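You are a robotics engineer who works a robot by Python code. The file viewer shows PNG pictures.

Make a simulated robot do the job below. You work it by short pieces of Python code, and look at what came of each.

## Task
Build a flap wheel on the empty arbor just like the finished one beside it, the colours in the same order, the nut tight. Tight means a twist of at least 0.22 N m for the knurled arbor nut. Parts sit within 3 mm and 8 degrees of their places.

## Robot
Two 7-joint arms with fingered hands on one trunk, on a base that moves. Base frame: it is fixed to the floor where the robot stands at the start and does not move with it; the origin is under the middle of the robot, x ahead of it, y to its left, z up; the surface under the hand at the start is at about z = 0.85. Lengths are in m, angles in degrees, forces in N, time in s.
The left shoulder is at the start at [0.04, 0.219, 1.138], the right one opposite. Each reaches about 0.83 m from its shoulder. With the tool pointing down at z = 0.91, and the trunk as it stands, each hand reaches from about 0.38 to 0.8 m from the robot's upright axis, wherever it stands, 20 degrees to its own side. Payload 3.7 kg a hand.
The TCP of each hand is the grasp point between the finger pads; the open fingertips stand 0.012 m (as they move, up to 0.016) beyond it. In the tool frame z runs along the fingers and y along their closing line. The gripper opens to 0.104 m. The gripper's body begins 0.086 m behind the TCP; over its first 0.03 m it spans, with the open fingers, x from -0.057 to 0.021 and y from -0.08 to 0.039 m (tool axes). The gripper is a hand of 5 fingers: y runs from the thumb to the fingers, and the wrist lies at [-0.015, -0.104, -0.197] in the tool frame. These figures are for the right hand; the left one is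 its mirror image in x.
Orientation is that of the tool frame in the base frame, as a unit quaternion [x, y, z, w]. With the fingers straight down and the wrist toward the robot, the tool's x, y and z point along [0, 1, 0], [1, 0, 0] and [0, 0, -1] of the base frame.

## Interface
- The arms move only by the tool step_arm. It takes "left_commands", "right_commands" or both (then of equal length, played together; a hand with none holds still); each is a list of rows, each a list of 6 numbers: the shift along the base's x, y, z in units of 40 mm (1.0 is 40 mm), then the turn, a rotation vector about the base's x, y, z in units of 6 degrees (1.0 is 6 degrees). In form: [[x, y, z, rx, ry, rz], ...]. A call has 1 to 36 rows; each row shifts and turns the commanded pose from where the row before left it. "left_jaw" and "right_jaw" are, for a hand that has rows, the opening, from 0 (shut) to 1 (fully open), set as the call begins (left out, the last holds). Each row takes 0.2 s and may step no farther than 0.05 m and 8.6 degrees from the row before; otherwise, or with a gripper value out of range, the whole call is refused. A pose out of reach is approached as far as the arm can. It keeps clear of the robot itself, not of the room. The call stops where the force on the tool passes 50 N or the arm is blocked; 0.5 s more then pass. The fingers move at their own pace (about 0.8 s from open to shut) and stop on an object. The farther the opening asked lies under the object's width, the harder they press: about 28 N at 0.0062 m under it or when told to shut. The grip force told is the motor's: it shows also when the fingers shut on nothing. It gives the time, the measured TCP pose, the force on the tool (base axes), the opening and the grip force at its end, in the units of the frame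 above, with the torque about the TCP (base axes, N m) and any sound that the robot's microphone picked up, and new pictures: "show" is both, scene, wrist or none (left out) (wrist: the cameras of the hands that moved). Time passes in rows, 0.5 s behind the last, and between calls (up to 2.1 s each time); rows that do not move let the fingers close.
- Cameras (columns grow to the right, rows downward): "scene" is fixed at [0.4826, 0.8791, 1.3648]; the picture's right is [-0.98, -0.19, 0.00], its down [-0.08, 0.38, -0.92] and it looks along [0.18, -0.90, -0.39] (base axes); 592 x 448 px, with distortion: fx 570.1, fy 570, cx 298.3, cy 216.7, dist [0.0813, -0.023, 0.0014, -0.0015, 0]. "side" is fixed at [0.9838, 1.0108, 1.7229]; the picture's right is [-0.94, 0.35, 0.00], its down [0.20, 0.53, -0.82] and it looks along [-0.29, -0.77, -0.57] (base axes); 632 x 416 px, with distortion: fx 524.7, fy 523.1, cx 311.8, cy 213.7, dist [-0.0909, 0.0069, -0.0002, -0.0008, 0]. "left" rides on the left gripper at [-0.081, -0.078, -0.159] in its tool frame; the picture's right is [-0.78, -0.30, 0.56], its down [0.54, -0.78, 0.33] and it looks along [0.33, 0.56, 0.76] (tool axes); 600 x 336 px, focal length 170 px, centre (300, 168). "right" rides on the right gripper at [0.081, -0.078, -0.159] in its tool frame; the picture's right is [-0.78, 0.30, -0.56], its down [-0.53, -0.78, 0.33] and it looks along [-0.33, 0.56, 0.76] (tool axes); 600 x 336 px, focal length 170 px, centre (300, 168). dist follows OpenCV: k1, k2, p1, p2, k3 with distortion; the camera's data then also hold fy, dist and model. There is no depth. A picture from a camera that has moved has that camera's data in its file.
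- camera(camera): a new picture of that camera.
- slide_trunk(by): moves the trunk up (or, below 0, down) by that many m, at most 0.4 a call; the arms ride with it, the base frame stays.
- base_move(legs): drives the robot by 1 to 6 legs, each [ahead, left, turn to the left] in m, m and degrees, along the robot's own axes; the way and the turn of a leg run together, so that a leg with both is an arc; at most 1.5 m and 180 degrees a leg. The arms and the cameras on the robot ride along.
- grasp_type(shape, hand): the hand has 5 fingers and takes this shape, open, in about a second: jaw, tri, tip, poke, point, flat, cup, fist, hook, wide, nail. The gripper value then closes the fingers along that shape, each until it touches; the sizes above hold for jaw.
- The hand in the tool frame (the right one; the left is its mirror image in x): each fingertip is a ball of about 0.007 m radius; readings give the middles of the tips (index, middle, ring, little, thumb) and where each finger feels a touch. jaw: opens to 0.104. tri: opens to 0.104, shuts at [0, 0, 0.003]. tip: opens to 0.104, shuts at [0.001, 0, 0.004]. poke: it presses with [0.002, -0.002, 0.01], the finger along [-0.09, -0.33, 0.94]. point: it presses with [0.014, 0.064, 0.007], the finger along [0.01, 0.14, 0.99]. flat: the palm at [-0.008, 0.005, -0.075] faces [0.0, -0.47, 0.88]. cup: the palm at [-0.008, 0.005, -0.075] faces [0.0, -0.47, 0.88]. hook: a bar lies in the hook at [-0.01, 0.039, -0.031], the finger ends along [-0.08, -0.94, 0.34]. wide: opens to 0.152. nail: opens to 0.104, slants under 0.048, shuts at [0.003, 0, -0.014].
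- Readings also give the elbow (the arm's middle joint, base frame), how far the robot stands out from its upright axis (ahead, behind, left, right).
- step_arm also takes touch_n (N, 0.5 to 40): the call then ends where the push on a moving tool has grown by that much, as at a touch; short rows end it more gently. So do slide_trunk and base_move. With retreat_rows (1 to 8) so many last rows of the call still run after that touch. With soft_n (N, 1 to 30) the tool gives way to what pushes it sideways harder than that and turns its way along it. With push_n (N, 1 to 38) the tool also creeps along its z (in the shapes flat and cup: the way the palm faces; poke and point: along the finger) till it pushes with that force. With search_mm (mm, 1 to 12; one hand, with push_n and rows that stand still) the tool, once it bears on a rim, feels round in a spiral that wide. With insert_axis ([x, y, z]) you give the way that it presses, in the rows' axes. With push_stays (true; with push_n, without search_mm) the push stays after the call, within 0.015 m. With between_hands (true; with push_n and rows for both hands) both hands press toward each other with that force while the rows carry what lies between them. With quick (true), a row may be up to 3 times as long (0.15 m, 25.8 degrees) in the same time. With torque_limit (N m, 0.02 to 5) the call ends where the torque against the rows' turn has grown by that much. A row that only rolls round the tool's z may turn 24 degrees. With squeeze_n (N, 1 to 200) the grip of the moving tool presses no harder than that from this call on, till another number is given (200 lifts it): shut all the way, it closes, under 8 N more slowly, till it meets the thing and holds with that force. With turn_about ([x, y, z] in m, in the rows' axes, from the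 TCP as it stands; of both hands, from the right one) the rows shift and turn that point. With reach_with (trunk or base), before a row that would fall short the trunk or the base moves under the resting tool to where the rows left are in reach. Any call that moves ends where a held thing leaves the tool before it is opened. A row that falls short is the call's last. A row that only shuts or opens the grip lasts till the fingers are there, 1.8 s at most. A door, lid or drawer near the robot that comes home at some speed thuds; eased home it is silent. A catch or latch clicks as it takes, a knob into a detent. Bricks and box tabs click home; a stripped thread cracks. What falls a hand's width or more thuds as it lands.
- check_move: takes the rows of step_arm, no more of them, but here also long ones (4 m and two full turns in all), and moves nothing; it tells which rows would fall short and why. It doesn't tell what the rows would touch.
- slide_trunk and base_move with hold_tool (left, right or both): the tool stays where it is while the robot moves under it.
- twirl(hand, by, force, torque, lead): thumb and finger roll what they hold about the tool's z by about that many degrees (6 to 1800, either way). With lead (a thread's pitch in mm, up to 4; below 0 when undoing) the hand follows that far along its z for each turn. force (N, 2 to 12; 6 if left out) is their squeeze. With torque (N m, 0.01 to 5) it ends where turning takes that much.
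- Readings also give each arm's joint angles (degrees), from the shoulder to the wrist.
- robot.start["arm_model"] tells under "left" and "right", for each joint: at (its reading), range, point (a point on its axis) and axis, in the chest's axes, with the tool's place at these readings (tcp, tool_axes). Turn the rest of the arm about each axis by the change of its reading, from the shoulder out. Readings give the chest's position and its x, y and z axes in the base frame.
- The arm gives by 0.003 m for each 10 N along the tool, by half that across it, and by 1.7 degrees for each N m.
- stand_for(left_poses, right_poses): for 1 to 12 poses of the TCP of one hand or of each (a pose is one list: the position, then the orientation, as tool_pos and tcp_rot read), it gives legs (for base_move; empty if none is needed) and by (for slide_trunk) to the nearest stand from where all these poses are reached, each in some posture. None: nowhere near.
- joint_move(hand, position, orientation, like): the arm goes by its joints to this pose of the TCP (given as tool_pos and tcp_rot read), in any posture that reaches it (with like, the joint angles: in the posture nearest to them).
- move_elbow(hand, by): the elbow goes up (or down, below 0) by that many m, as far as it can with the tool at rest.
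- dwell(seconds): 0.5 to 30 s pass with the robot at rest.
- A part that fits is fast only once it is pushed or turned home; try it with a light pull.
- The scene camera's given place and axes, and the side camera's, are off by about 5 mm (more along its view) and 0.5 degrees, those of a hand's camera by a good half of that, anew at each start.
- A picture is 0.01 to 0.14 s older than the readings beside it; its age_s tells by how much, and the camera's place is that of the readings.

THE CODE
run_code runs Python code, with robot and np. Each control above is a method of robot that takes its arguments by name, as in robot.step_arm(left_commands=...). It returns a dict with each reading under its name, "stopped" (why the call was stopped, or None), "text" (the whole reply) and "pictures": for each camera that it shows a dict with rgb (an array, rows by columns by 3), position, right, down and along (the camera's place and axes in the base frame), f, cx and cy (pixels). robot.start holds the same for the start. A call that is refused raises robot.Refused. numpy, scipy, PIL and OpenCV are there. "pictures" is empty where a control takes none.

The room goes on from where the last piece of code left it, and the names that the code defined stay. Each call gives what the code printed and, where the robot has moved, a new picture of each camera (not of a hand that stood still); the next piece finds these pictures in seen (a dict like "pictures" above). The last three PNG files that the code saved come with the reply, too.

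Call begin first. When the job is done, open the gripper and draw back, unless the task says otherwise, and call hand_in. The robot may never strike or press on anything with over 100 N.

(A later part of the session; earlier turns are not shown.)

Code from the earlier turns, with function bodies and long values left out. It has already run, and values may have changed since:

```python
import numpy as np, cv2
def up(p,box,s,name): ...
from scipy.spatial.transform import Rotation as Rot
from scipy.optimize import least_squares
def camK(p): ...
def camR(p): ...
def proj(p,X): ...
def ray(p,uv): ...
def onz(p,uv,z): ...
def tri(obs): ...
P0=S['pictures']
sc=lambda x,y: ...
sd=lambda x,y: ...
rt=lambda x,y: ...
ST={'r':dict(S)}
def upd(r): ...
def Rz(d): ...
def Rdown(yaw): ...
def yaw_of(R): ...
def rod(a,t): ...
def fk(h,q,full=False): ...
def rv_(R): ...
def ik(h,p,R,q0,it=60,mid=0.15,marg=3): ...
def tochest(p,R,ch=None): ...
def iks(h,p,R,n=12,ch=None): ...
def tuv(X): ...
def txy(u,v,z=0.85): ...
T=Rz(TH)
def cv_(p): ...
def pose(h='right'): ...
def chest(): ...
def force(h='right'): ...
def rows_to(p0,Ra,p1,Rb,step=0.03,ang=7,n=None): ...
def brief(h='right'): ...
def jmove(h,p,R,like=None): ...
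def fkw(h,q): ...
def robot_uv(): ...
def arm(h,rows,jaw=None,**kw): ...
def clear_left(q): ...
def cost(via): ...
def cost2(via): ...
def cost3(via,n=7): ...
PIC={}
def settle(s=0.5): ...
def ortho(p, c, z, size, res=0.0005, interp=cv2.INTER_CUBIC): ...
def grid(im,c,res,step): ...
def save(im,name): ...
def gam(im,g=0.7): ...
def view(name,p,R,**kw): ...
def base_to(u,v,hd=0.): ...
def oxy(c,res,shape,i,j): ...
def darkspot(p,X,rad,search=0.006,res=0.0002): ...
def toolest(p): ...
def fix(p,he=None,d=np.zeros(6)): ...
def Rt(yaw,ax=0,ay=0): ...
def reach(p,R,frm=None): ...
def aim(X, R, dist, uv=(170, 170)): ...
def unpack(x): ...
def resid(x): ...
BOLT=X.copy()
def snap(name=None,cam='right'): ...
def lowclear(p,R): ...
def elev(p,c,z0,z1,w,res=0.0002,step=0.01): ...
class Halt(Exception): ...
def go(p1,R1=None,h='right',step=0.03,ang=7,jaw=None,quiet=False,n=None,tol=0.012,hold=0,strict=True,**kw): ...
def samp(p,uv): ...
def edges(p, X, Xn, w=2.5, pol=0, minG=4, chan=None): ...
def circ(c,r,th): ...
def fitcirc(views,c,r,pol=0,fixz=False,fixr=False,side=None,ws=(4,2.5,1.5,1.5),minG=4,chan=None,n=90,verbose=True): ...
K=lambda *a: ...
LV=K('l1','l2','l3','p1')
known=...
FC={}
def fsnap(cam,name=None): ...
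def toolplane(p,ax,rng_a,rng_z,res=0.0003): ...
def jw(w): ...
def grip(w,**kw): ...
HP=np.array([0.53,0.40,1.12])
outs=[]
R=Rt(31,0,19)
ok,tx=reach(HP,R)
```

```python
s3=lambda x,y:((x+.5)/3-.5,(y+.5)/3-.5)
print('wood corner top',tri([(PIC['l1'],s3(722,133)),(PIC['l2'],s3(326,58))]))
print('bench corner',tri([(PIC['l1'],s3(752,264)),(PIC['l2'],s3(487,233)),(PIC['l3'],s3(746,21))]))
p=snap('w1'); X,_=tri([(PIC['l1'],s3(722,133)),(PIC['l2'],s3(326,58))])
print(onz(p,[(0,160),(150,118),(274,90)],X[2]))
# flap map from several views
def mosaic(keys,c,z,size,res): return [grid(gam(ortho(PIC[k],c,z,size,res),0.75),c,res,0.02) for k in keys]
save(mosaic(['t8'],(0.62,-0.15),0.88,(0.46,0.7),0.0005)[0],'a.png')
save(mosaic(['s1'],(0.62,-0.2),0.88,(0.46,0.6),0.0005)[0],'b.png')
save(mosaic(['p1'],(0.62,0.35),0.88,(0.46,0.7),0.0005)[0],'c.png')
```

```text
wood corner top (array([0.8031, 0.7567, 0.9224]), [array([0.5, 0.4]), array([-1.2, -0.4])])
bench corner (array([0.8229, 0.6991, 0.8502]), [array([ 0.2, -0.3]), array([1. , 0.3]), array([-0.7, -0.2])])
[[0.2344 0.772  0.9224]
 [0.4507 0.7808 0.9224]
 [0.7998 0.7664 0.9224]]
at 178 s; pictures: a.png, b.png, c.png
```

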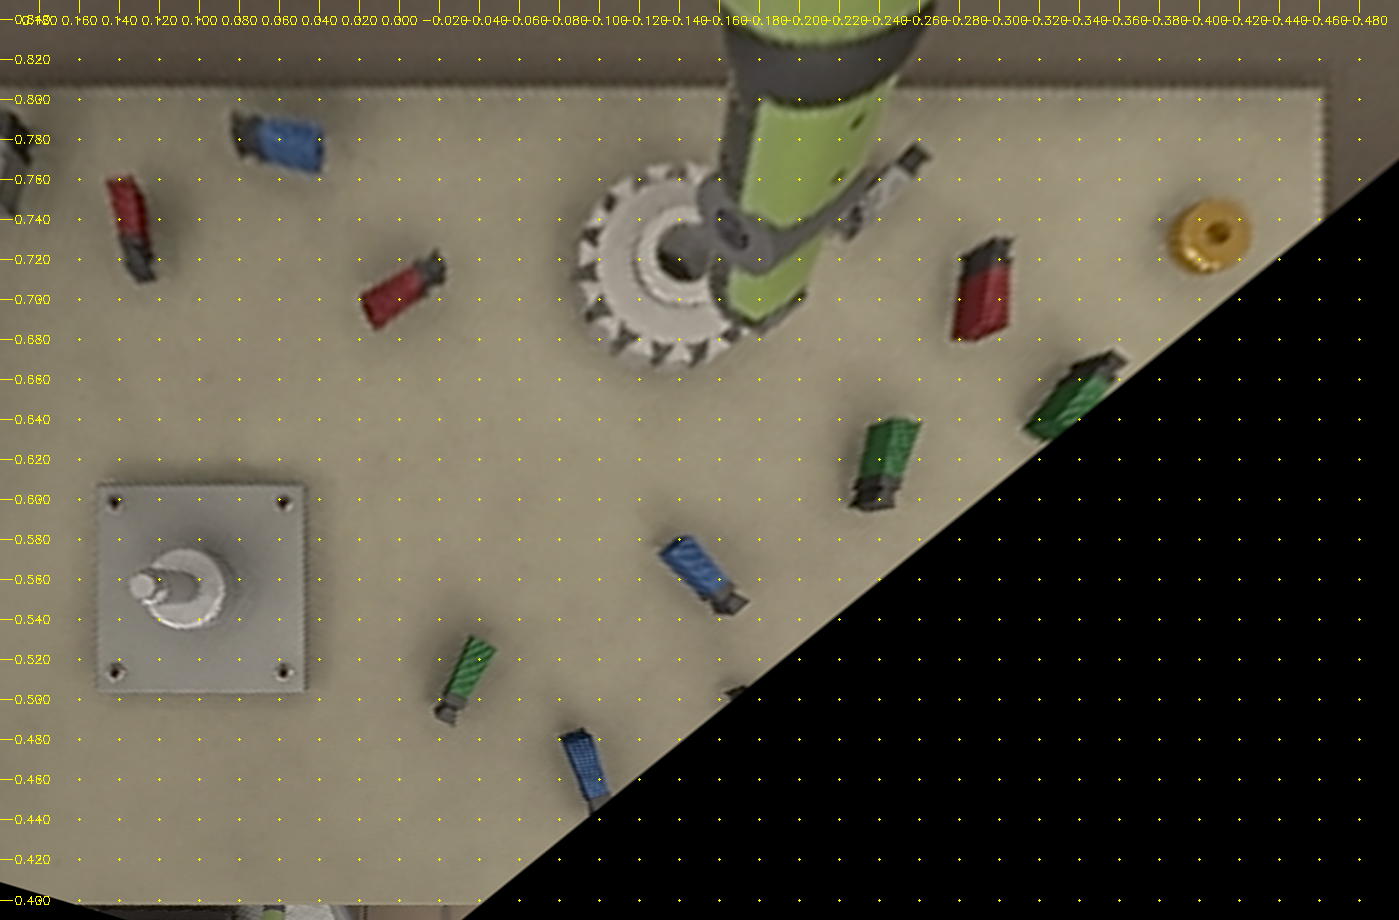

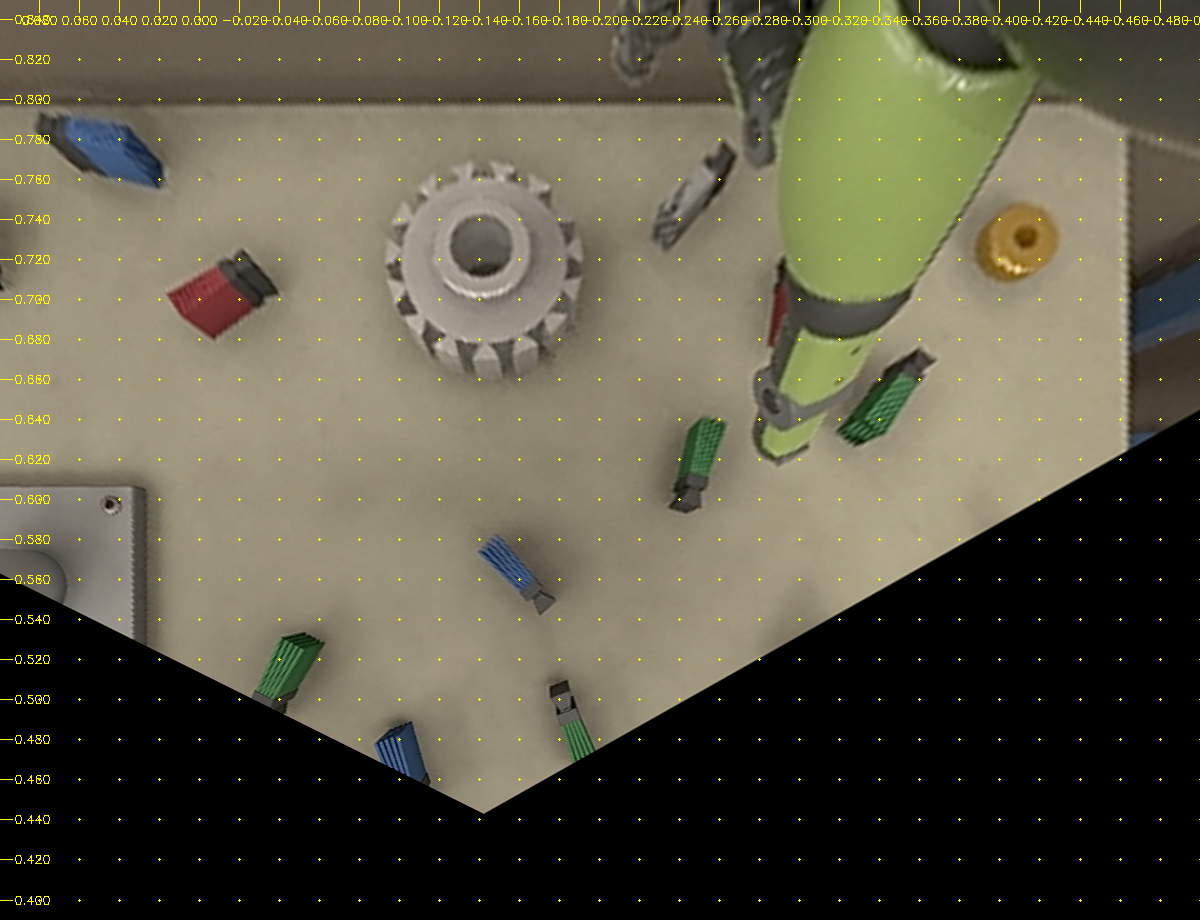

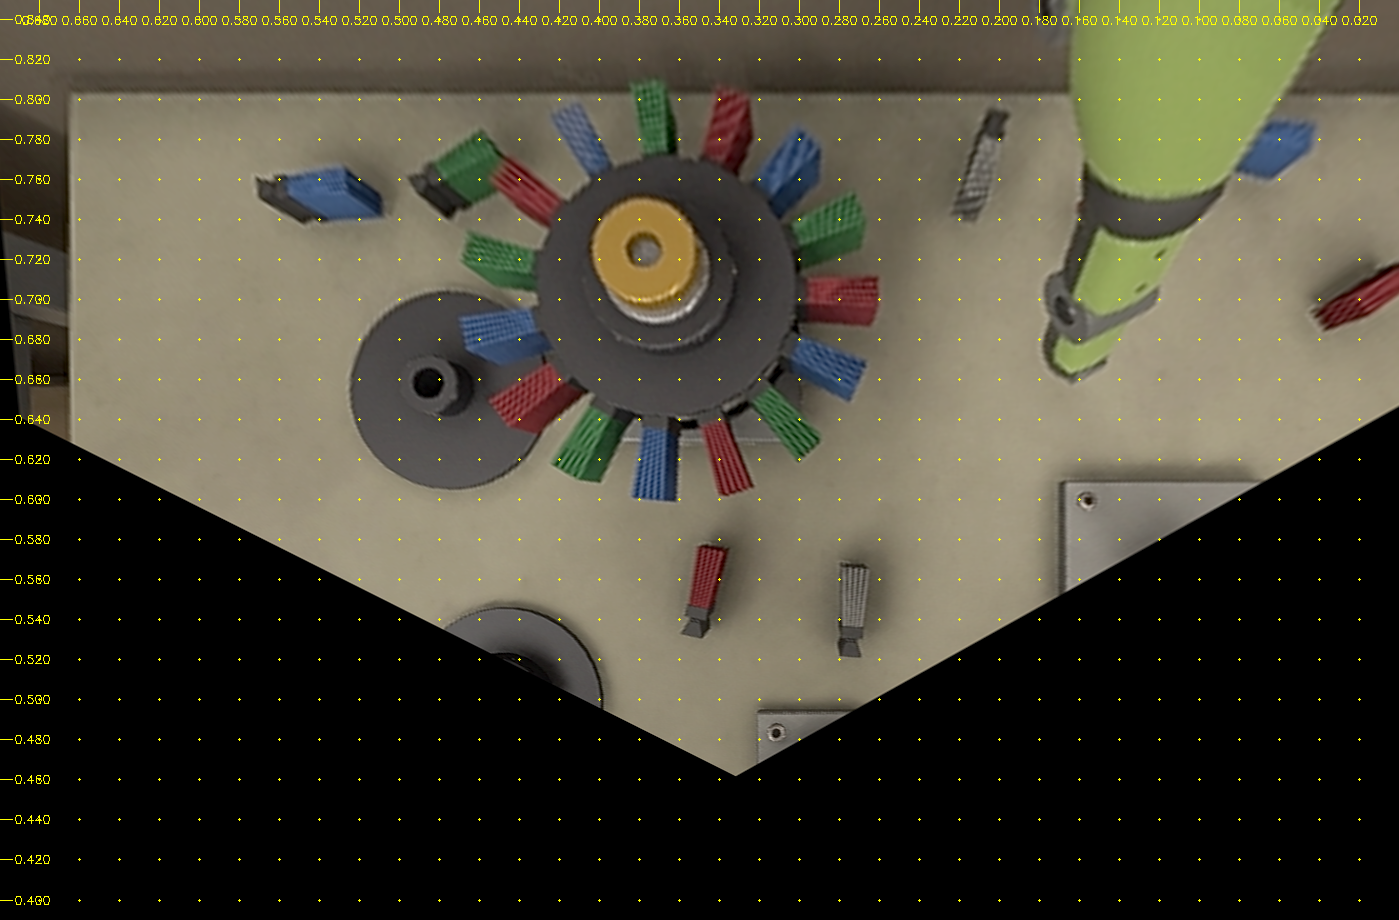

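```python
# wall from the paint line
def wall_pts(p):
    g=cv2.GaussianBlur(p['rgb'].astype(np.float32).mean(2),(0,0),1.0); out=[]
    for y in range(5,110,12):
        d=g[y,2:]-g[y,:-2]; d[:100]=0
        x=np.argmax(d)+1
        if 8<d[x-1] and g[y,x+6 if x<590 else x]>95 and g[y,x-6]<95: out.append((x,y))
    return out
W_=[(PIC[k],wall_pts(PIC[k])) for k in ['s1','s2','s3','s4','s5','p1','p2','a1','c1','c4','c5','t8','l2']]
def wres(x):
    r=[]
    for p,pts_ in W_:
        if not pts_: continue
        v=ray(p,pts_); n=np.cross(np.array([x[0],0,x[1]])-p['position'],[x[2],1,0]); n/=np.linalg.norm(n); r+=list(v@n*170)
    return r
s=least_squares(wres,[0.84,1.1,0],loss='cauchy',f_scale=0.7,x_scale=1e-2); print('wall',s.x,np.median(np.abs(s.fun)),len(s.fun))
WALL=s.x[0]
def caps(shape,w):
    a=w/2+0.007
    th=[((0,-a,0.003),.008),((0,-(0.0175+0.45*w),-0.017),.009),((0.003,-(0.028+0.28*w),-0.05),.012),((0.005,-0.027,-0.085),.018)]
    ix=0.0 if shape=='tip' else 0.008
    ind=[((ix,a,0.004),.007),((ix+.002,0.018+w/2,-0.01),.008),((ix*.6+0.005,0.029+0.33*w,-0.034),.009),((0.012,0.032,-0.08),.01)]
    mid=[((-0.009,-0.003,-0.047),.007),((-0.009,0.006,-0.032),.008),((-0.011,0.033,-0.031),.009),((-0.011,0.032,-0.08),.01)] if shape=='tip' else [((-0.009,a,0.004),.007),((-0.01,0.022+w/2,-0.006),.008),((-0.011,0.038+0.33*w,-0.033),.009),((-0.011,0.032,-0.08),.01)]
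    ring=[((-0.025,-0.007,-0.055),.007),((-0.028,0,-0.038),.008),((-0.032,0.027,-0.036),.009),((-0.033,0.03,-0.08),.01)]
    lit=[((-0.037,-0.008,-0.062),.007),((-0.043,0,-0.05),.008),((-0.049,0.02,-0.05),.008),((-0.051,0.025,-0.085),.009)]
    if shape=='jaw':
        ring=[((-0.027,a,0.0),.007),((-0.029,0.02+w/2,-0.012),.008),((-0.032,0.032+0.33*w,-0.037),.009),((-0.033,0.03,-0.08),.01)]
        lit=[((-0.042,a+.003,-0.012),.007),((-0.045,0.02+w/2,-0.025),.008),((-0.049,0.028+0.33*w,-0.048),.008),((-0.051,0.025,-0.085),.009)]
    palm=[[((x,0.022,-0.087),.016),((x*.7-.004,-0.05,-0.135),.025)] for x in(0.005,-0.018,-0.042)]
    wr=[((-0.015,-0.06,-0.14),.036),((-0.015,-0.104,-0.197),.05)]; cam=[((0.081,-0.078,-0.159),.028),((0.02,-0.1,-0.19),.02)]
    P=[];Rr=[]
    for ch in[th,ind,mid,ring,lit,wr,cam,*palm]:
        for (p0,r0),(p1,r1) in zip(ch[:-1],ch[1:]):
            for t in np.linspace(0,1,6): P.append(np.array(p0)*(1-t)+np.array(p1)*t); Rr.append(r0*(1-t)+r1*t)
    return np.array(P),np.array(Rr)
def dcyl(X,c,r,z0,z1):
    a=np.hypot(X[:,0]-c[0],X[:,1]-c[1])-r; b=np.maximum(z0-X[:,2],X[:,2]-z1)
    return np.hypot(np.maximum(a,0),np.maximum(b,0))+np.minimum(np.maximum(a,b),0)
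PATC=np.array([0.686,0.352]); ARB=np.array([0.5561,0.1032])
def clearance(p,R,shape,w,extra={}):
    P,Rr=caps(shape,w); X=p+P@R.T
    D={'wall':WALL-X[:,0],'pat':np.minimum.reduce([dcyl(X,PATC,0.087,0.9,0.934),dcyl(X,PATC,0.054,0.85,0.94),dcyl(X,PATC,0.029,0.85,0.977)]),'arb':dcyl(X,ARB,0.008,0.85,0.972)}
    for k,c in extra.items(): D[k]=dcyl(X,*c)
    return {k:round(float((d-Rr).min())*1e3,1) for k,d in D.items()}
FA=np.array([0.6601,0.4901])
for yaw in range(10,80,10): print(yaw,clearance(np.r_[FA,0.8675],Rdown(yaw),'tri',0.042),clearance(np.r_[FA,0.8675],Rdown(yaw),'jaw',0.042))
def chest_at(u,v,hd,z=None): return np.array([u,v,chest()[0][2] if z is None else z]),Rz(hd)
qn=np.array([85,45,-80,100,75,-70,20.])
def ikm(p,R,ch=None,q0=None):
    q,e,mg=ik('right',*tochest(p,R,ch),qn if q0 is None else q0,it=50); return (q.round(0).astype(int).tolist(),round(float(mg))) if e<1e-3 else None
for st in[(0.13,0.27,28),(0.12,0.28,15),(0.15,0.28,20)]:
    ch=chest_at(*st)
    print(st,ikm(np.r_[FA,0.8675],Rdown(45),ch),ikm([0.757,0.545,0.877],Rdown(10),ch),ikm(np.r_[ARB,0.92],Rdown(45),ch),ikm(np.r_[ARB,1.02],Rdown(45),ch))
```

```text
wall [ 0.8303  1.1516 -0.0042] 0.8684292353353372 75
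10 {'wall': 108.2, 'pat': -2.4, 'arb': 308.2} {'wall': 108.2, 'pat': 0.4, 'arb': 308.2}
20 {'wall': 108.7, 'pat': 3.2, 'arb': 292.2} {'wall': 106.1, 'pat': 8.7, 'arb': 292.2}
30 {'wall': 110.7, 'pat': 6.0, 'arb': 277.9} {'wall': 101.4, 'pat': 17.6, 'arb': 277.9}
40 {'wall': 109.2, 'pat': 10.2, 'arb': 266.3} {'wall': 98.6, 'pat': 21.5, 'arb': 266.3}
50 {'wall': 106.0, 'pat': 14.2, 'arb': 257.8} {'wall': 97.7, 'pat': 23.0, 'arb': 257.8}
60 {'wall': 104.5, 'pat': 16.8, 'arb': 253.0} {'wall': 98.8, 'pat': 16.8, 'arb': 253.0}
70 {'wall': 104.7, 'pat': 11.2, 'arb': 252.3} {'wall': 101.8, 'pat': 11.2, 'arb': 252.3}
(0.13, 0.27, 28) ([66, 26, -80, 86, 41, -61, 49], 49) ([73, 1, -80, 41, 37, -66, 67], 24) ([53, 108, -82, 139, 53, -30, 34], 5) None
(0.12, 0.28, 15) ([68, 9, -81, 70, 46, -56, 37], 32) None ([57, 86, -75, 129, 64, -42, 21], 15) ([74, 89, -70, 132, 83, -57, 16], 12)
(0.15, 0.28, 20) ([66, 17, -82, 83, 41, -61, 47], 40) ([73, -10, -81, 35, 38, -64, 64], 13) ([54, 98, -79, 138, 56, -36, 30], 6) ([73, 102, -71, 141, 83, -53, 18], 3)
at 178 s; pictures: none, as the robot has not moved
```

```python
go([0.53,0.25,1.10],Rdown(35))
upd(robot.grasp_type(shape='tri',hand='right')); grip(0.044)
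base_to(0.125,0.265,25); brief(); print(ST['r']['stands out'])
p=view('fa1',np.r_[FA,1.03],Rdown(55))
x=fitcirc([p],[*FA,0.8537],0.0537,pol=1,side='far',fixz=True)
x=fitcirc([p],[*FA,0.8723],0.008,pol=1,fixz=True,minG=3)
up(p,(0,0,600,336),2.5,'a.png')
```

```text
r t 179.9 p [0.5282 0.2519 1.1009] yaw 34.8 z [-0.002  0.001 -1.   ] F [ 0.   0.2 -0.7] M [-0.01 -0.   -0.01] w 0.0441 gf 0.0 q [99, 40, -80, 120, 77, -74, 49]  
base [ 0.1228  0.2698 24.1   ] None
r t 184.6 p [0.5335 0.3967 1.1014] yaw 59.0 z [ 0.     0.002 -1.   ] F [-0.5 -0.8  0.3] M [ 0.02 -0.    0.01] w 0.0438 gf 0.1 q [99, 39, -80, 120, 77, -75, 49]  
[0.491, 0.318, 0.448, 0.471]
r t 186.8 p [0.6619 0.4883 1.0292] yaw 55.2 z [ 0.002 -0.002 -1.   ] F [-0.6 -0.   0.2] M [0.01 0.   0.  ] w 0.0438 gf 0.1 q [90, 24, -85, 84, 70, -63, 33]  
circle [0.6594 0.4894 0.8537 0.0539] n [55] mad 0.07
circle [0.6597 0.4894 0.8723 0.008 ] n [86] mad 0.05
at 187 s; pictures: scene, right, left, side, a.png
```

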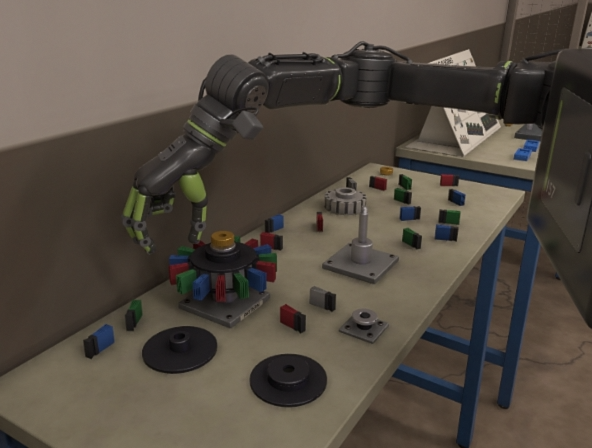

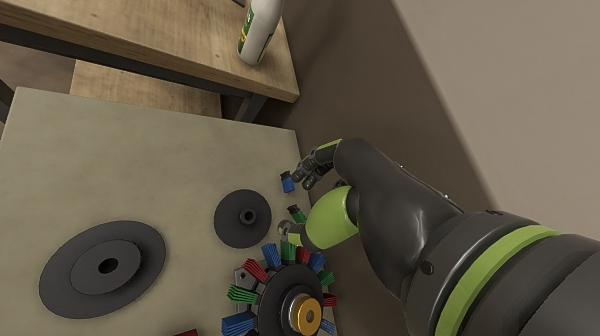

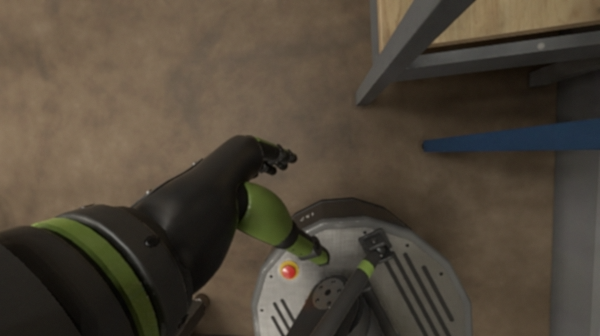

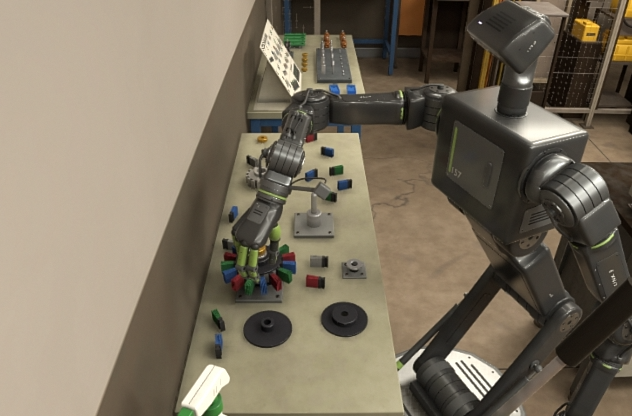

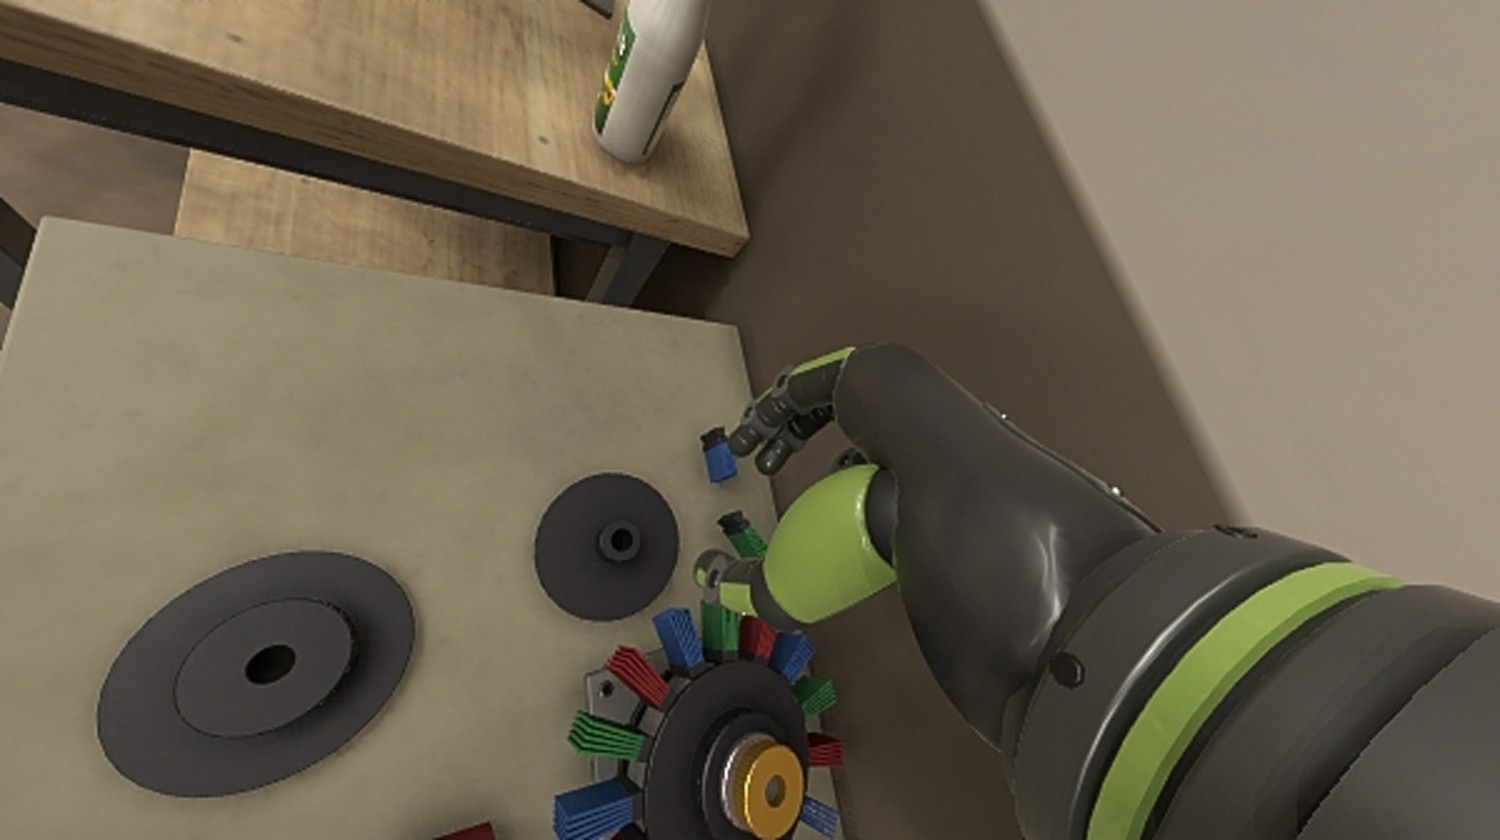

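```python
def shift(d,rv=None,n=1,hold=1,**kw):
    rv=np.zeros(3) if rv is None else np.array(rv,float)
    row=list(map(float,np.r_[T@np.array(d,float)/n/0.04,T@rv/n/6]))
    return arm('right',[row]*n+[[0.]*6]*hold,**kw)
def fine(p1,R1,tol=0.0007,atol=0.35,it=3,name=None):
    for i in range(it+1):
        settle(); q=snap(name); d=np.array(p1)-q['tp']; rv=np.degrees(rv_(R1@q['tR'].T))
        if (np.linalg.norm(d)<tol and np.linalg.norm(rv)<atol) or i==it: break
        if np.linalg.norm(d)>0.015 or np.linalg.norm(rv)>6: raise Halt('fine: far %s %s'%(d,rv))
        shift(d*(1 if np.linalg.norm(d)>0.0015 else 0.7),rv*0.9)
    return q
FA=np.array([0.6598,0.4897]); R=Rdown(55)
pg=np.r_[FA,0.8675]-R[:,1]*0.001
go(pg+[0,0,0.035],R,step=0.02)
q=fine(pg+[0,0,0.035],R); print(q['tp']-pg)
x=fitcirc([q],[*FA,0.8723],0.008,pol=1,fixz=True,minG=3)
r=shift([0,0,-0.035],n=7,touch_n=3); brief(); print(r['stopped'])
q=snap('fa2'); up(q,(150,100,450,300),4,'a.png'); print(q['tp']-pg)
```

```text
r t 188.8 p [0.6562 0.4887 0.9022] yaw 54.9 z [-0.002 -0.002 -1.   ] F [-0.1  0.3  0.2] M [ 0.01 -0.05  0.01] w 0.0438 gf 0.1 q [78, 23, -91, 82, 58, -52, 38]  
[0.0008 0.0006 0.0352]
circle [0.6603 0.49   0.8723 0.0081] n [88] mad 0.06
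r t 194.5 p [0.6576 0.4876 0.8682] yaw 54.9 z [ 0.006  0.001 -1.   ] F [0.5 0.9 0.8] M [ 0.01 -0.01 -0.03] w 0.0433 gf 0.2 q [75, 22, -92, 80, 55, -48, 38] STOP stopped in row 8 (right hand): the force on the tool changed by as much as was asked; the commanded pose now lies on the row's line, as far along as the tool got
stopped in row 8 (right hand): the force on the tool changed by as much as was asked; the commanded pose now lies on the row's line, as far along as the tool got
[-0.0012 -0.0014  0.0011]
at 194 s; pictures: scene, right, side, a.png
```

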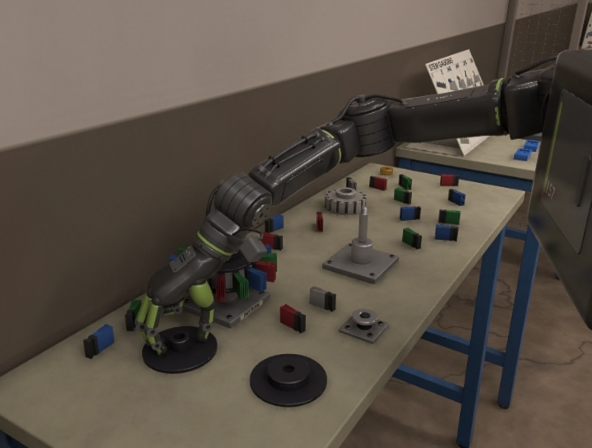

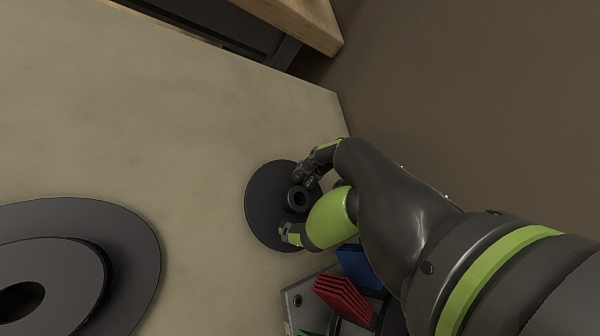

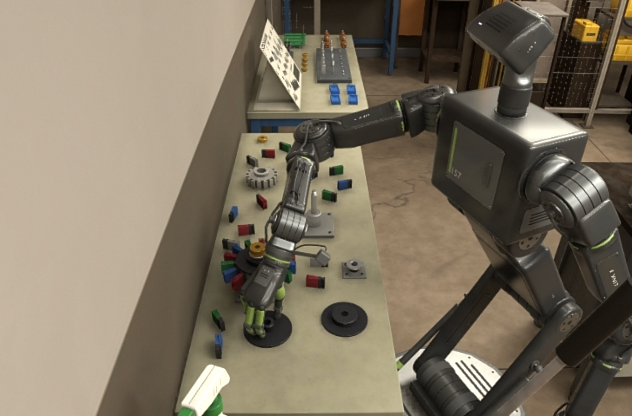

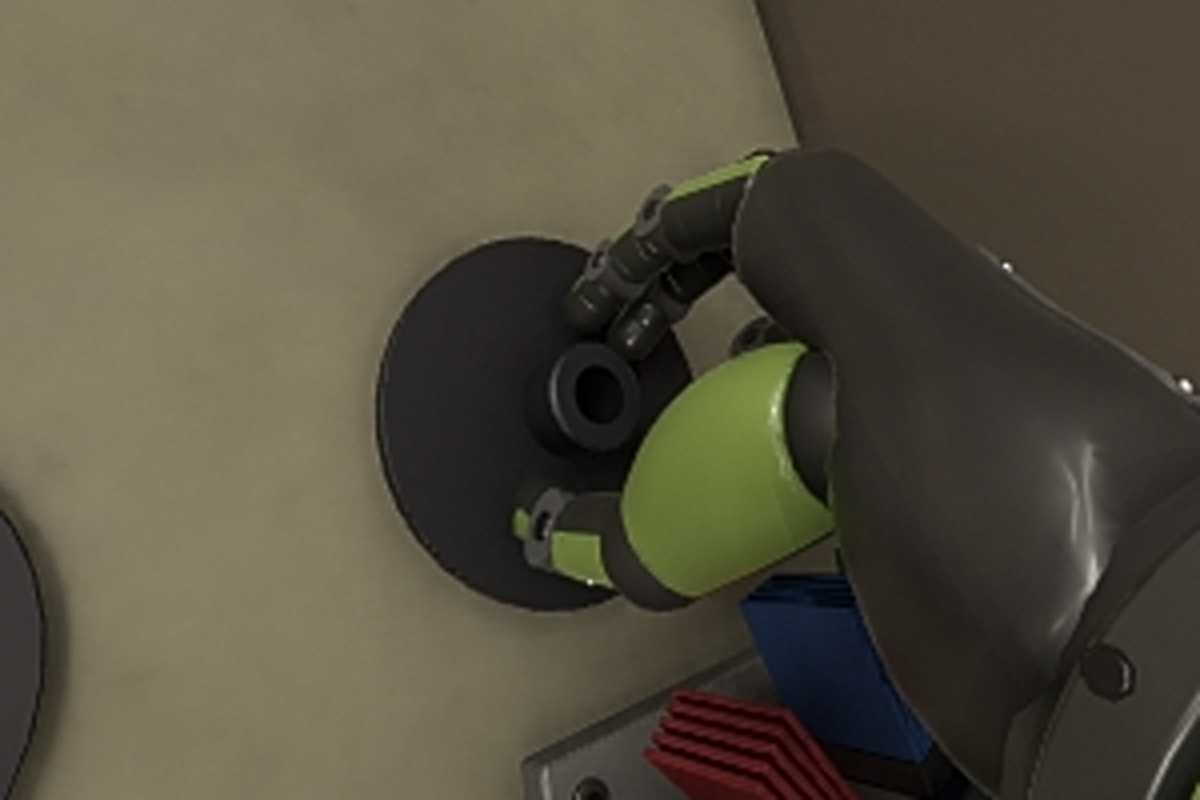

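```python
print(r['text'][:1500])
shift([0.0012,0.0014,0.004]); settle(); brief()
r=shift([0,0,-0.008],n=8,touch_n=3); brief(); print([ (k,v) for k,v in r.items() if 'touch' in k or 'tips' in k and 'right' in k])
r=settle(1.0); brief(); print(snap()['tp'])
```

```text
t: 194.5
left_tool_pos: [0.2595, 0.5729, 0.4433]
left_tcp_rot: [-0.049, 0.943, -0.305, 0.124]
left_force: [0.2, -0.3, 0.6]
left_moment: [0.01, -0.02, -0.02]
left_width: 0.1036
left_finger_force: 0.1
left_shape: jaw
left_fingertips: [[-0.0049, 0.058, 0.0029], [0.0108, 0.0584, 0.0036], [0.0277, 0.0598, -0.0003], [0.0429, 0.057, -0.0195], [-0.0001, -0.0588, 0.0019]]
left_joint angles: [-28.0, 22.6, -8.4, 49.8, -124.1, 12.1, -117.8]
left_elbow: [0.1091, 0.5404, 0.9351]
right_tool_pos: [0.7875, 0.2237, 0.8682]
right_tcp_rot: [0.468, 0.884, 0.001, 0.003]
right_force: [0.8, 0.7, 0.8]
right_moment: [0.01, -0.01, -0.03]
right_width: 0.0433
right_finger_force: 0.2
right_shape: tri
right_fingertips: [[0.0091, 0.0293, 0.0035], [-0.0095, 0.0291, 0.0041], [-0.0247, -0.0075, -0.0551], [-0.0369, -0.0082, -0.0616], [-0.0002, -0.0301, 0.0028]]
right_touch: [-, -, -, -, [0.0046, -0.0324, 0.0114]]
right_joint angles: [75.2, 22.3, -92.5, 79.8, 55.2, -48.2, 38.5]
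right_elbow: [0.5576, -0.0952, 1.1241]
right joints allow a turn about the tool's z of: [110.0, -70.0]
trunk travel left (down, up): [-0.437, 0.034]
robot x, y, heading: [0.2101, 0.209, 3.4]
stands out: [0.643, 0.318, 0.448, 0.387]
chest position: [0.2095, 0.208, 1.2003]
chest axes: [[0.9982, 0.0592, -0.0007], [-0.0592, 0.9982, -0.0009], [0.0007, 0.0009, 1.0]]
stopped in row 8 (right hand): the force on the tool changed by as much as was asked; the commanded pose now lies on the row's line, as far along as the tool got
r t 196.0 p [0.6592 0.4885 0.8731] yaw 54.9 z [ 0.006  0.001 -1.   ] F [ 0.2 -0.5  0.6] M [0.03 0.02 0.  ] w 0.0439 gf 0.1 q [76, 22, -92, 80, 56, -48, 38]  
r t 197.9 p [0.6599 0.4908 0.869 ] yaw 54.9 z [ 0.006  0.001 -1.   ] F [-0.1 -1.  -0.2] M [-0.   -0.02  0.01] w 0.0439 gf 0.0 q [75, 22, -92, 79, 55, -48, 38] STOP stopped in row 7 (right hand): the force on the tool changed by as much as was asked; the commanded pose now lies on the row's line, as far along as the tool got
[('right_fingertips', [[0.0091, 0.0293, 0.0035], [-0.0095, 0.0291, 0.0041], [-0.0247, -0.0075, -0.0551], [-0.0369, -0.0082, -0.0616], [-0.0002, -0.0301, 0.0028]]), ('right_touch', [None, None, None, None, [0.0044, -0.0341, 0.0115]])]
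r t 198.9 p [0.6599 0.4908 0.869 ] yaw 54.9 z [ 0.006  0.001 -1.   ] F [0.3 0.4 0.2] M [-0.02  0.02  0.01] w 0.0439 gf 0.0 q [75, 22, -92, 79, 55, -48, 38]  
[0.6596 0.4905 0.869 ]
at 199 s; pictures: scene, side
```

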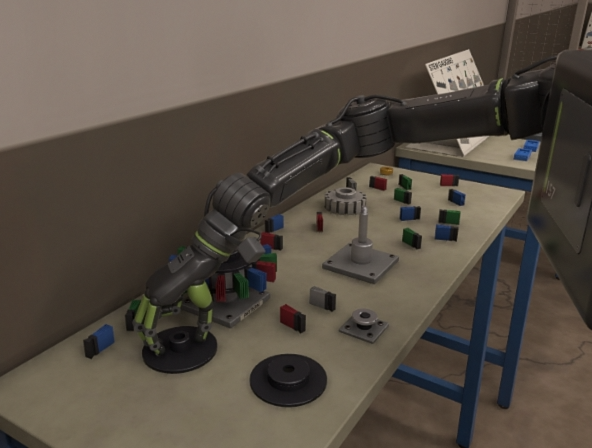

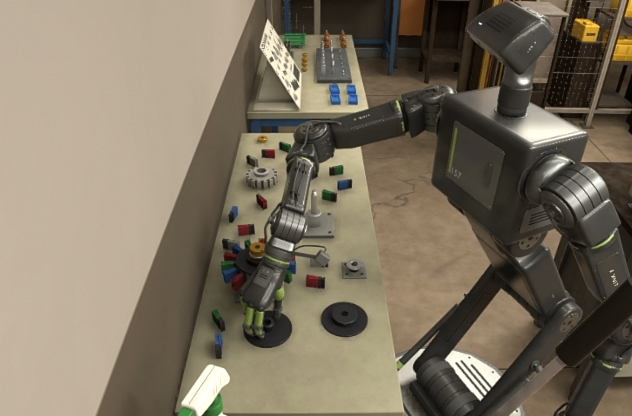

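```python
def fing(): r=ST['r']; print(' tips',r['right_fingertips'],'touch',r.get('right_touch'))
_upd0=upd
def upd(r):
    if 'right_tool_pos' in r: ST['r'].pop('right_touch',None)
    return _upd0(r)
shift([-0.0004,-0.0014,0.001])
r=grip(0.0,squeeze_n=18); brief(); fing()
q=snap('fa3')
shift([0,0,0.012],n=3); brief(); fing()
shift([-0.02,0.03,0.008],n=3); 
shift([0,0,0.05],n=4); r=settle(1.0); brief(); fing()
q=snap('fa4'); up(q,(150,100,450,300),4,'a.png')
```

```text
r t 201.8 p [0.6591 0.4883 0.8692] yaw 55.0 z [ 0.004  0.001 -1.   ] F [0.1 0.9 0. ] M [-0.01  0.01  0.05] w 0.0218 gf 17.7 q [75, 22, -92, 80, 55, -48, 38]  
 tips [[0.0083, 0.0179, 0.0039], [-0.0089, 0.0168, 0.0043], [-0.0248, -0.0059, -0.0635], [-0.0368, -0.0056, -0.0689], [0.0004, -0.0189, 0.0045]] touch [[0.0064, 0.0143, 0.004], [-0.0082, 0.0129, 0.0036], None, None, [0.0013, -0.0138, 0.0035]]
r t 203.1 p [0.6593 0.4871 0.8825] yaw 54.9 z [ 0.006  0.001 -1.   ] F [ 0.1 -0.3 -5.9] M [-0.03 -0.03 -0.01] w 0.0212 gf 18.1 q [76, 23, -92, 81, 56, -50, 38]  
 tips [[0.0084, 0.0186, 0.0042], [-0.0089, 0.0168, 0.0043], [-0.025, -0.0045, -0.0651], [-0.0368, -0.0046, -0.0693], [0.001, -0.0191, 0.0028]] touch [[0.0075, 0.0138, 0.004], [-0.0067, 0.0126, 0.0035], None, None, [0.0005, -0.0131, 0.0025]]
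r t 206.3 p [0.6369 0.5172 0.9401] yaw 54.9 z [ 0.006  0.001 -1.   ] F [ 0.4 -0.  -4.9] M [-0.   -0.02 -0.01] w 0.0214 gf 17.9 q [82, 19, -89, 83, 59, -57, 41]  
 tips [[0.0088, 0.0177, 0.0042], [-0.0089, 0.0168, 0.0043], [-0.0253, -0.0032, -0.0652], [-0.0368, -0.0046, -0.0693], [0.0002, -0.0194, 0.0025]] touch [[0.0072, 0.0148, 0.0038], [-0.0076, 0.0124, 0.0038], None, None, [0.0009, -0.0144, 0.0031]]
at 206 s; pictures: scene, right, side, a.png
```

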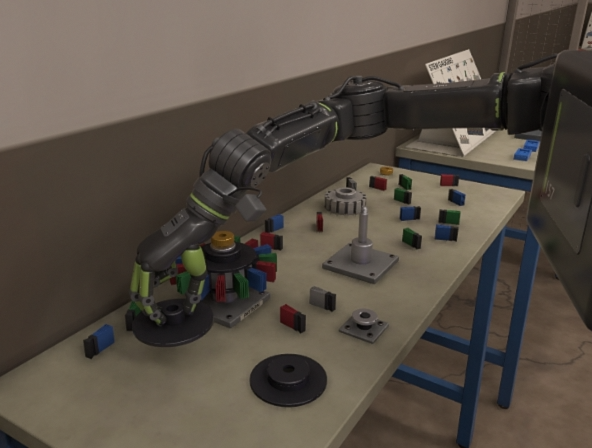

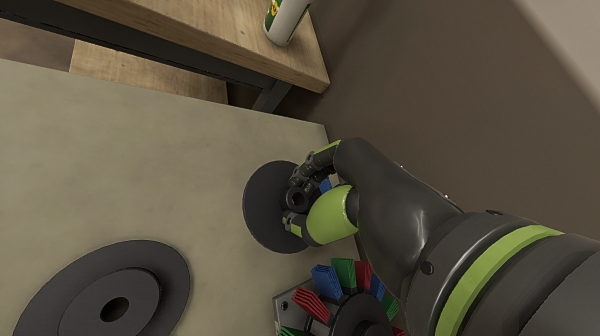

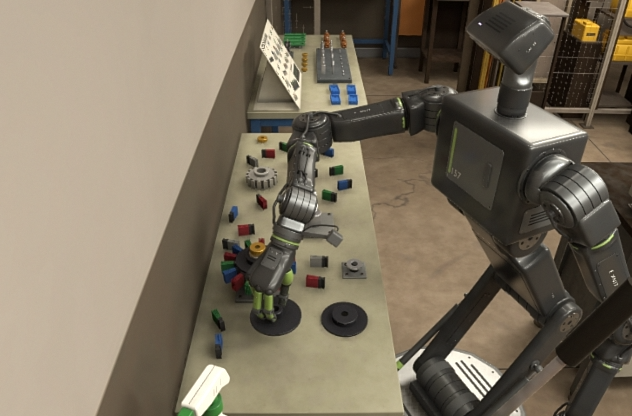

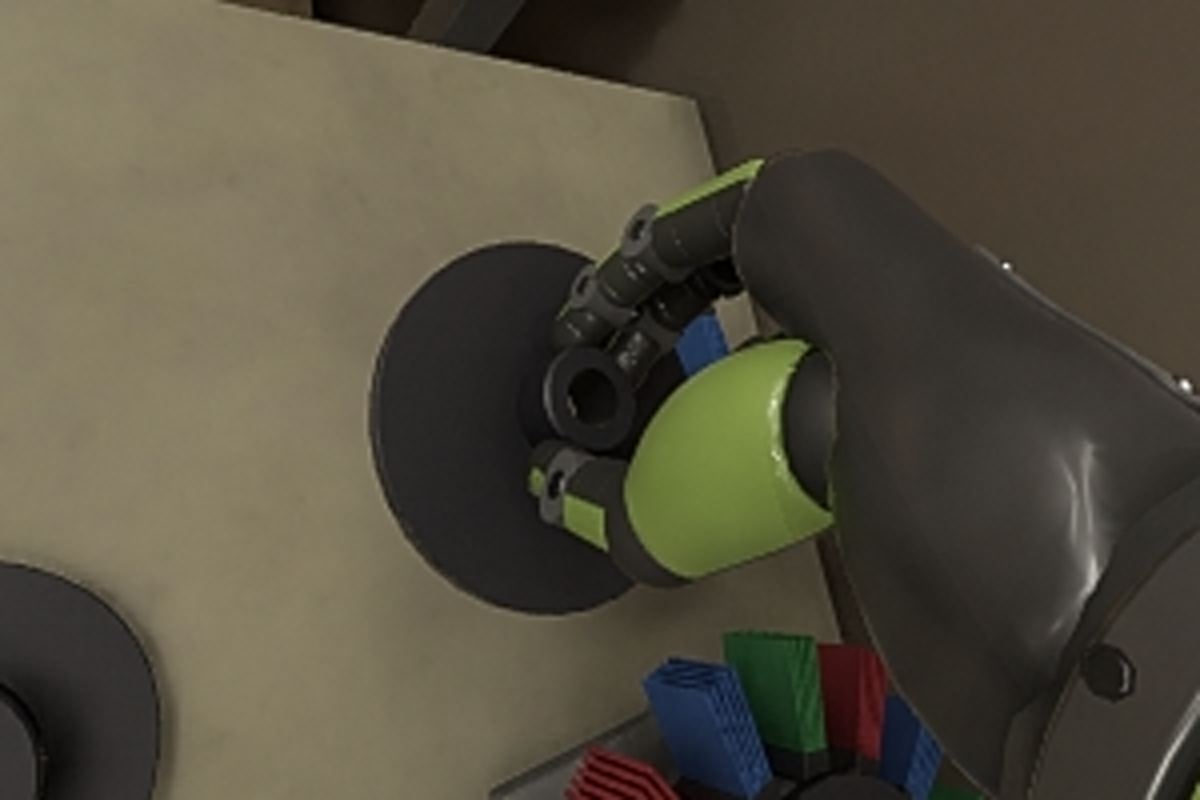

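```python
go([0.60,0.50,1.04],Rdown(55),step=0.02)
go([0.53,0.38,1.04],Rdown(60),step=0.02)
base_to(0.10,0.28,0); brief()
def circ3(y,th):
    R=Rot.from_rotvec([y[4],y[5],0]).as_matrix()
    return y[:3]+np.c_[np.cos(th),np.sin(th),0*th]*y[3]@R.T
def fitdisc(views,y0,pol=1,sel=None,prior=(1,1,1,1e5,1,1),ws=(3,2,1.5),minG=6,n=120):
    y=np.array(y0,float); y00=y.copy(); th=np.linspace(0,2*np.pi,n,endpoint=False)
    for w in ws:
        M=[]
        for i,p in enumerate(views):
            P=circ3(y,th); m,nn,ok,g=edges(p,np.stack([P,circ3(y,th+1e-3)],1),circ3(y*[1,1,1,1.02,1,1],th),w,pol,minG)
            if sel: ok&=sel(p,P,th)
            M.append((m[ok],nn[ok],th[ok]))
        f=lambda z:np.r_[np.concatenate([((proj(p,circ3(z,t))-m)*nn).sum(1) for p,(m,nn,t) in zip(views,M)]),(z-y00)*prior]
        s=least_squares(f,y,x_scale=[1e-3]*4+[1e-2]*2,loss='cauchy',f_scale=0.3); y=s.x
    print('disc',y[:4],'tilt',np.degrees(y[4:]).round(2),[len(a[2]) for a in M],'mad %.2f'%np.median(np.abs(s.fun)))
    return y
go(np.r_[ARB,1.02],Rdown(40),step=0.02)
q=fine(np.r_[ARB,1.01],Rdown(40),name='fa5')
for k in['fa3','fa4','fa5']:
    q=PIC[k]; c=q['tp']+[0,0,-0.0145]
    y=fitdisc([q],[*c,0.0539,0,0],minG=10); print('  plate in tool',q['tR'].T@(y[:3]-q['tp']))
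    x=fitcirc([q],q['tp']+[0,0,0.0035],0.008,pol=1,fixz=True,minG=3); print('  hole in tool',q['tR'].T@(x[:3]-q['tp']))
up(PIC['fa5'],(150,100,450,300),4,'a.png')
p=fsnap('scene'); up(p,(290,130,440,280),6,'b.png')
```

```text
r t 208.0 p [0.6013 0.5015 1.0396] yaw 54.9 z [-0.002 -0.004 -1.   ] F [ 0.1  0.5 -4.3] M [ 0.01 -0.01  0.  ] w 0.0214 gf 18.0 q [91, 22, -84, 94, 66, -69, 44]  
r t 210.0 p [0.5325 0.3775 1.0392] yaw 60.2 z [-0.004  0.006 -1.   ] F [ 0.7 -0.1 -4.8] M [-0.01 -0.   -0.03] w 0.0214 gf 18.4 q [91, 44, -83, 126, 68, -70, 49]  
base [0.0999 0.278  0.3   ] None
r t 212.1 p [0.5196 0.2132 1.0406] yaw 36.5 z [-0.     0.006 -1.   ] F [ 0.   0.2 -5.2] M [ 0.02 -0.02  0.01] w 0.021 gf 18.0 q [91, 44, -83, 126, 68, -70, 49]  
r t 214.5 p [0.553  0.1046 1.0199] yaw 40.1 z [-0.002  0.001 -1.   ] F [ 0.2 -0.9 -4.5] M [ 0.02 -0.02  0.04] w 0.021 gf 18.0 q [86, 61, -82, 119, 78, -60, 21]  
disc [0.6591 0.4896 0.8533 0.0539] tilt [ 0.42 -1.7 ] [78] mad 0.11
  plate in tool [0.0005 0.0004 0.0157]
circle [0.66   0.4897 0.8725 0.0081] n [87] mad 0.07
  hole in tool [-0.0002  0.001  -0.0035]
disc [0.6373 0.5188 0.9243 0.0539] tilt [-0.58 -2.86] [76] mad 0.10
  plate in tool [0.0004 0.0006 0.0163]
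circle [0.6375 0.5195 0.9442 0.0078] n [83] mad 0.19
  hole in tool [ 0.0005  0.0014 -0.0035]
disc [0.5559 0.1042 0.9937 0.0539] tilt [-0.59 -2.31] [80] mad 0.13
  plate in tool [0.0001 0.0005 0.0171]
circle [0.556  0.1044 1.0143 0.0078] n [79] mad 0.18
  hole in tool [ 0.0001  0.0009 -0.0035]
at 218 s; pictures: scene, right, left, side, a.png, b.png
```

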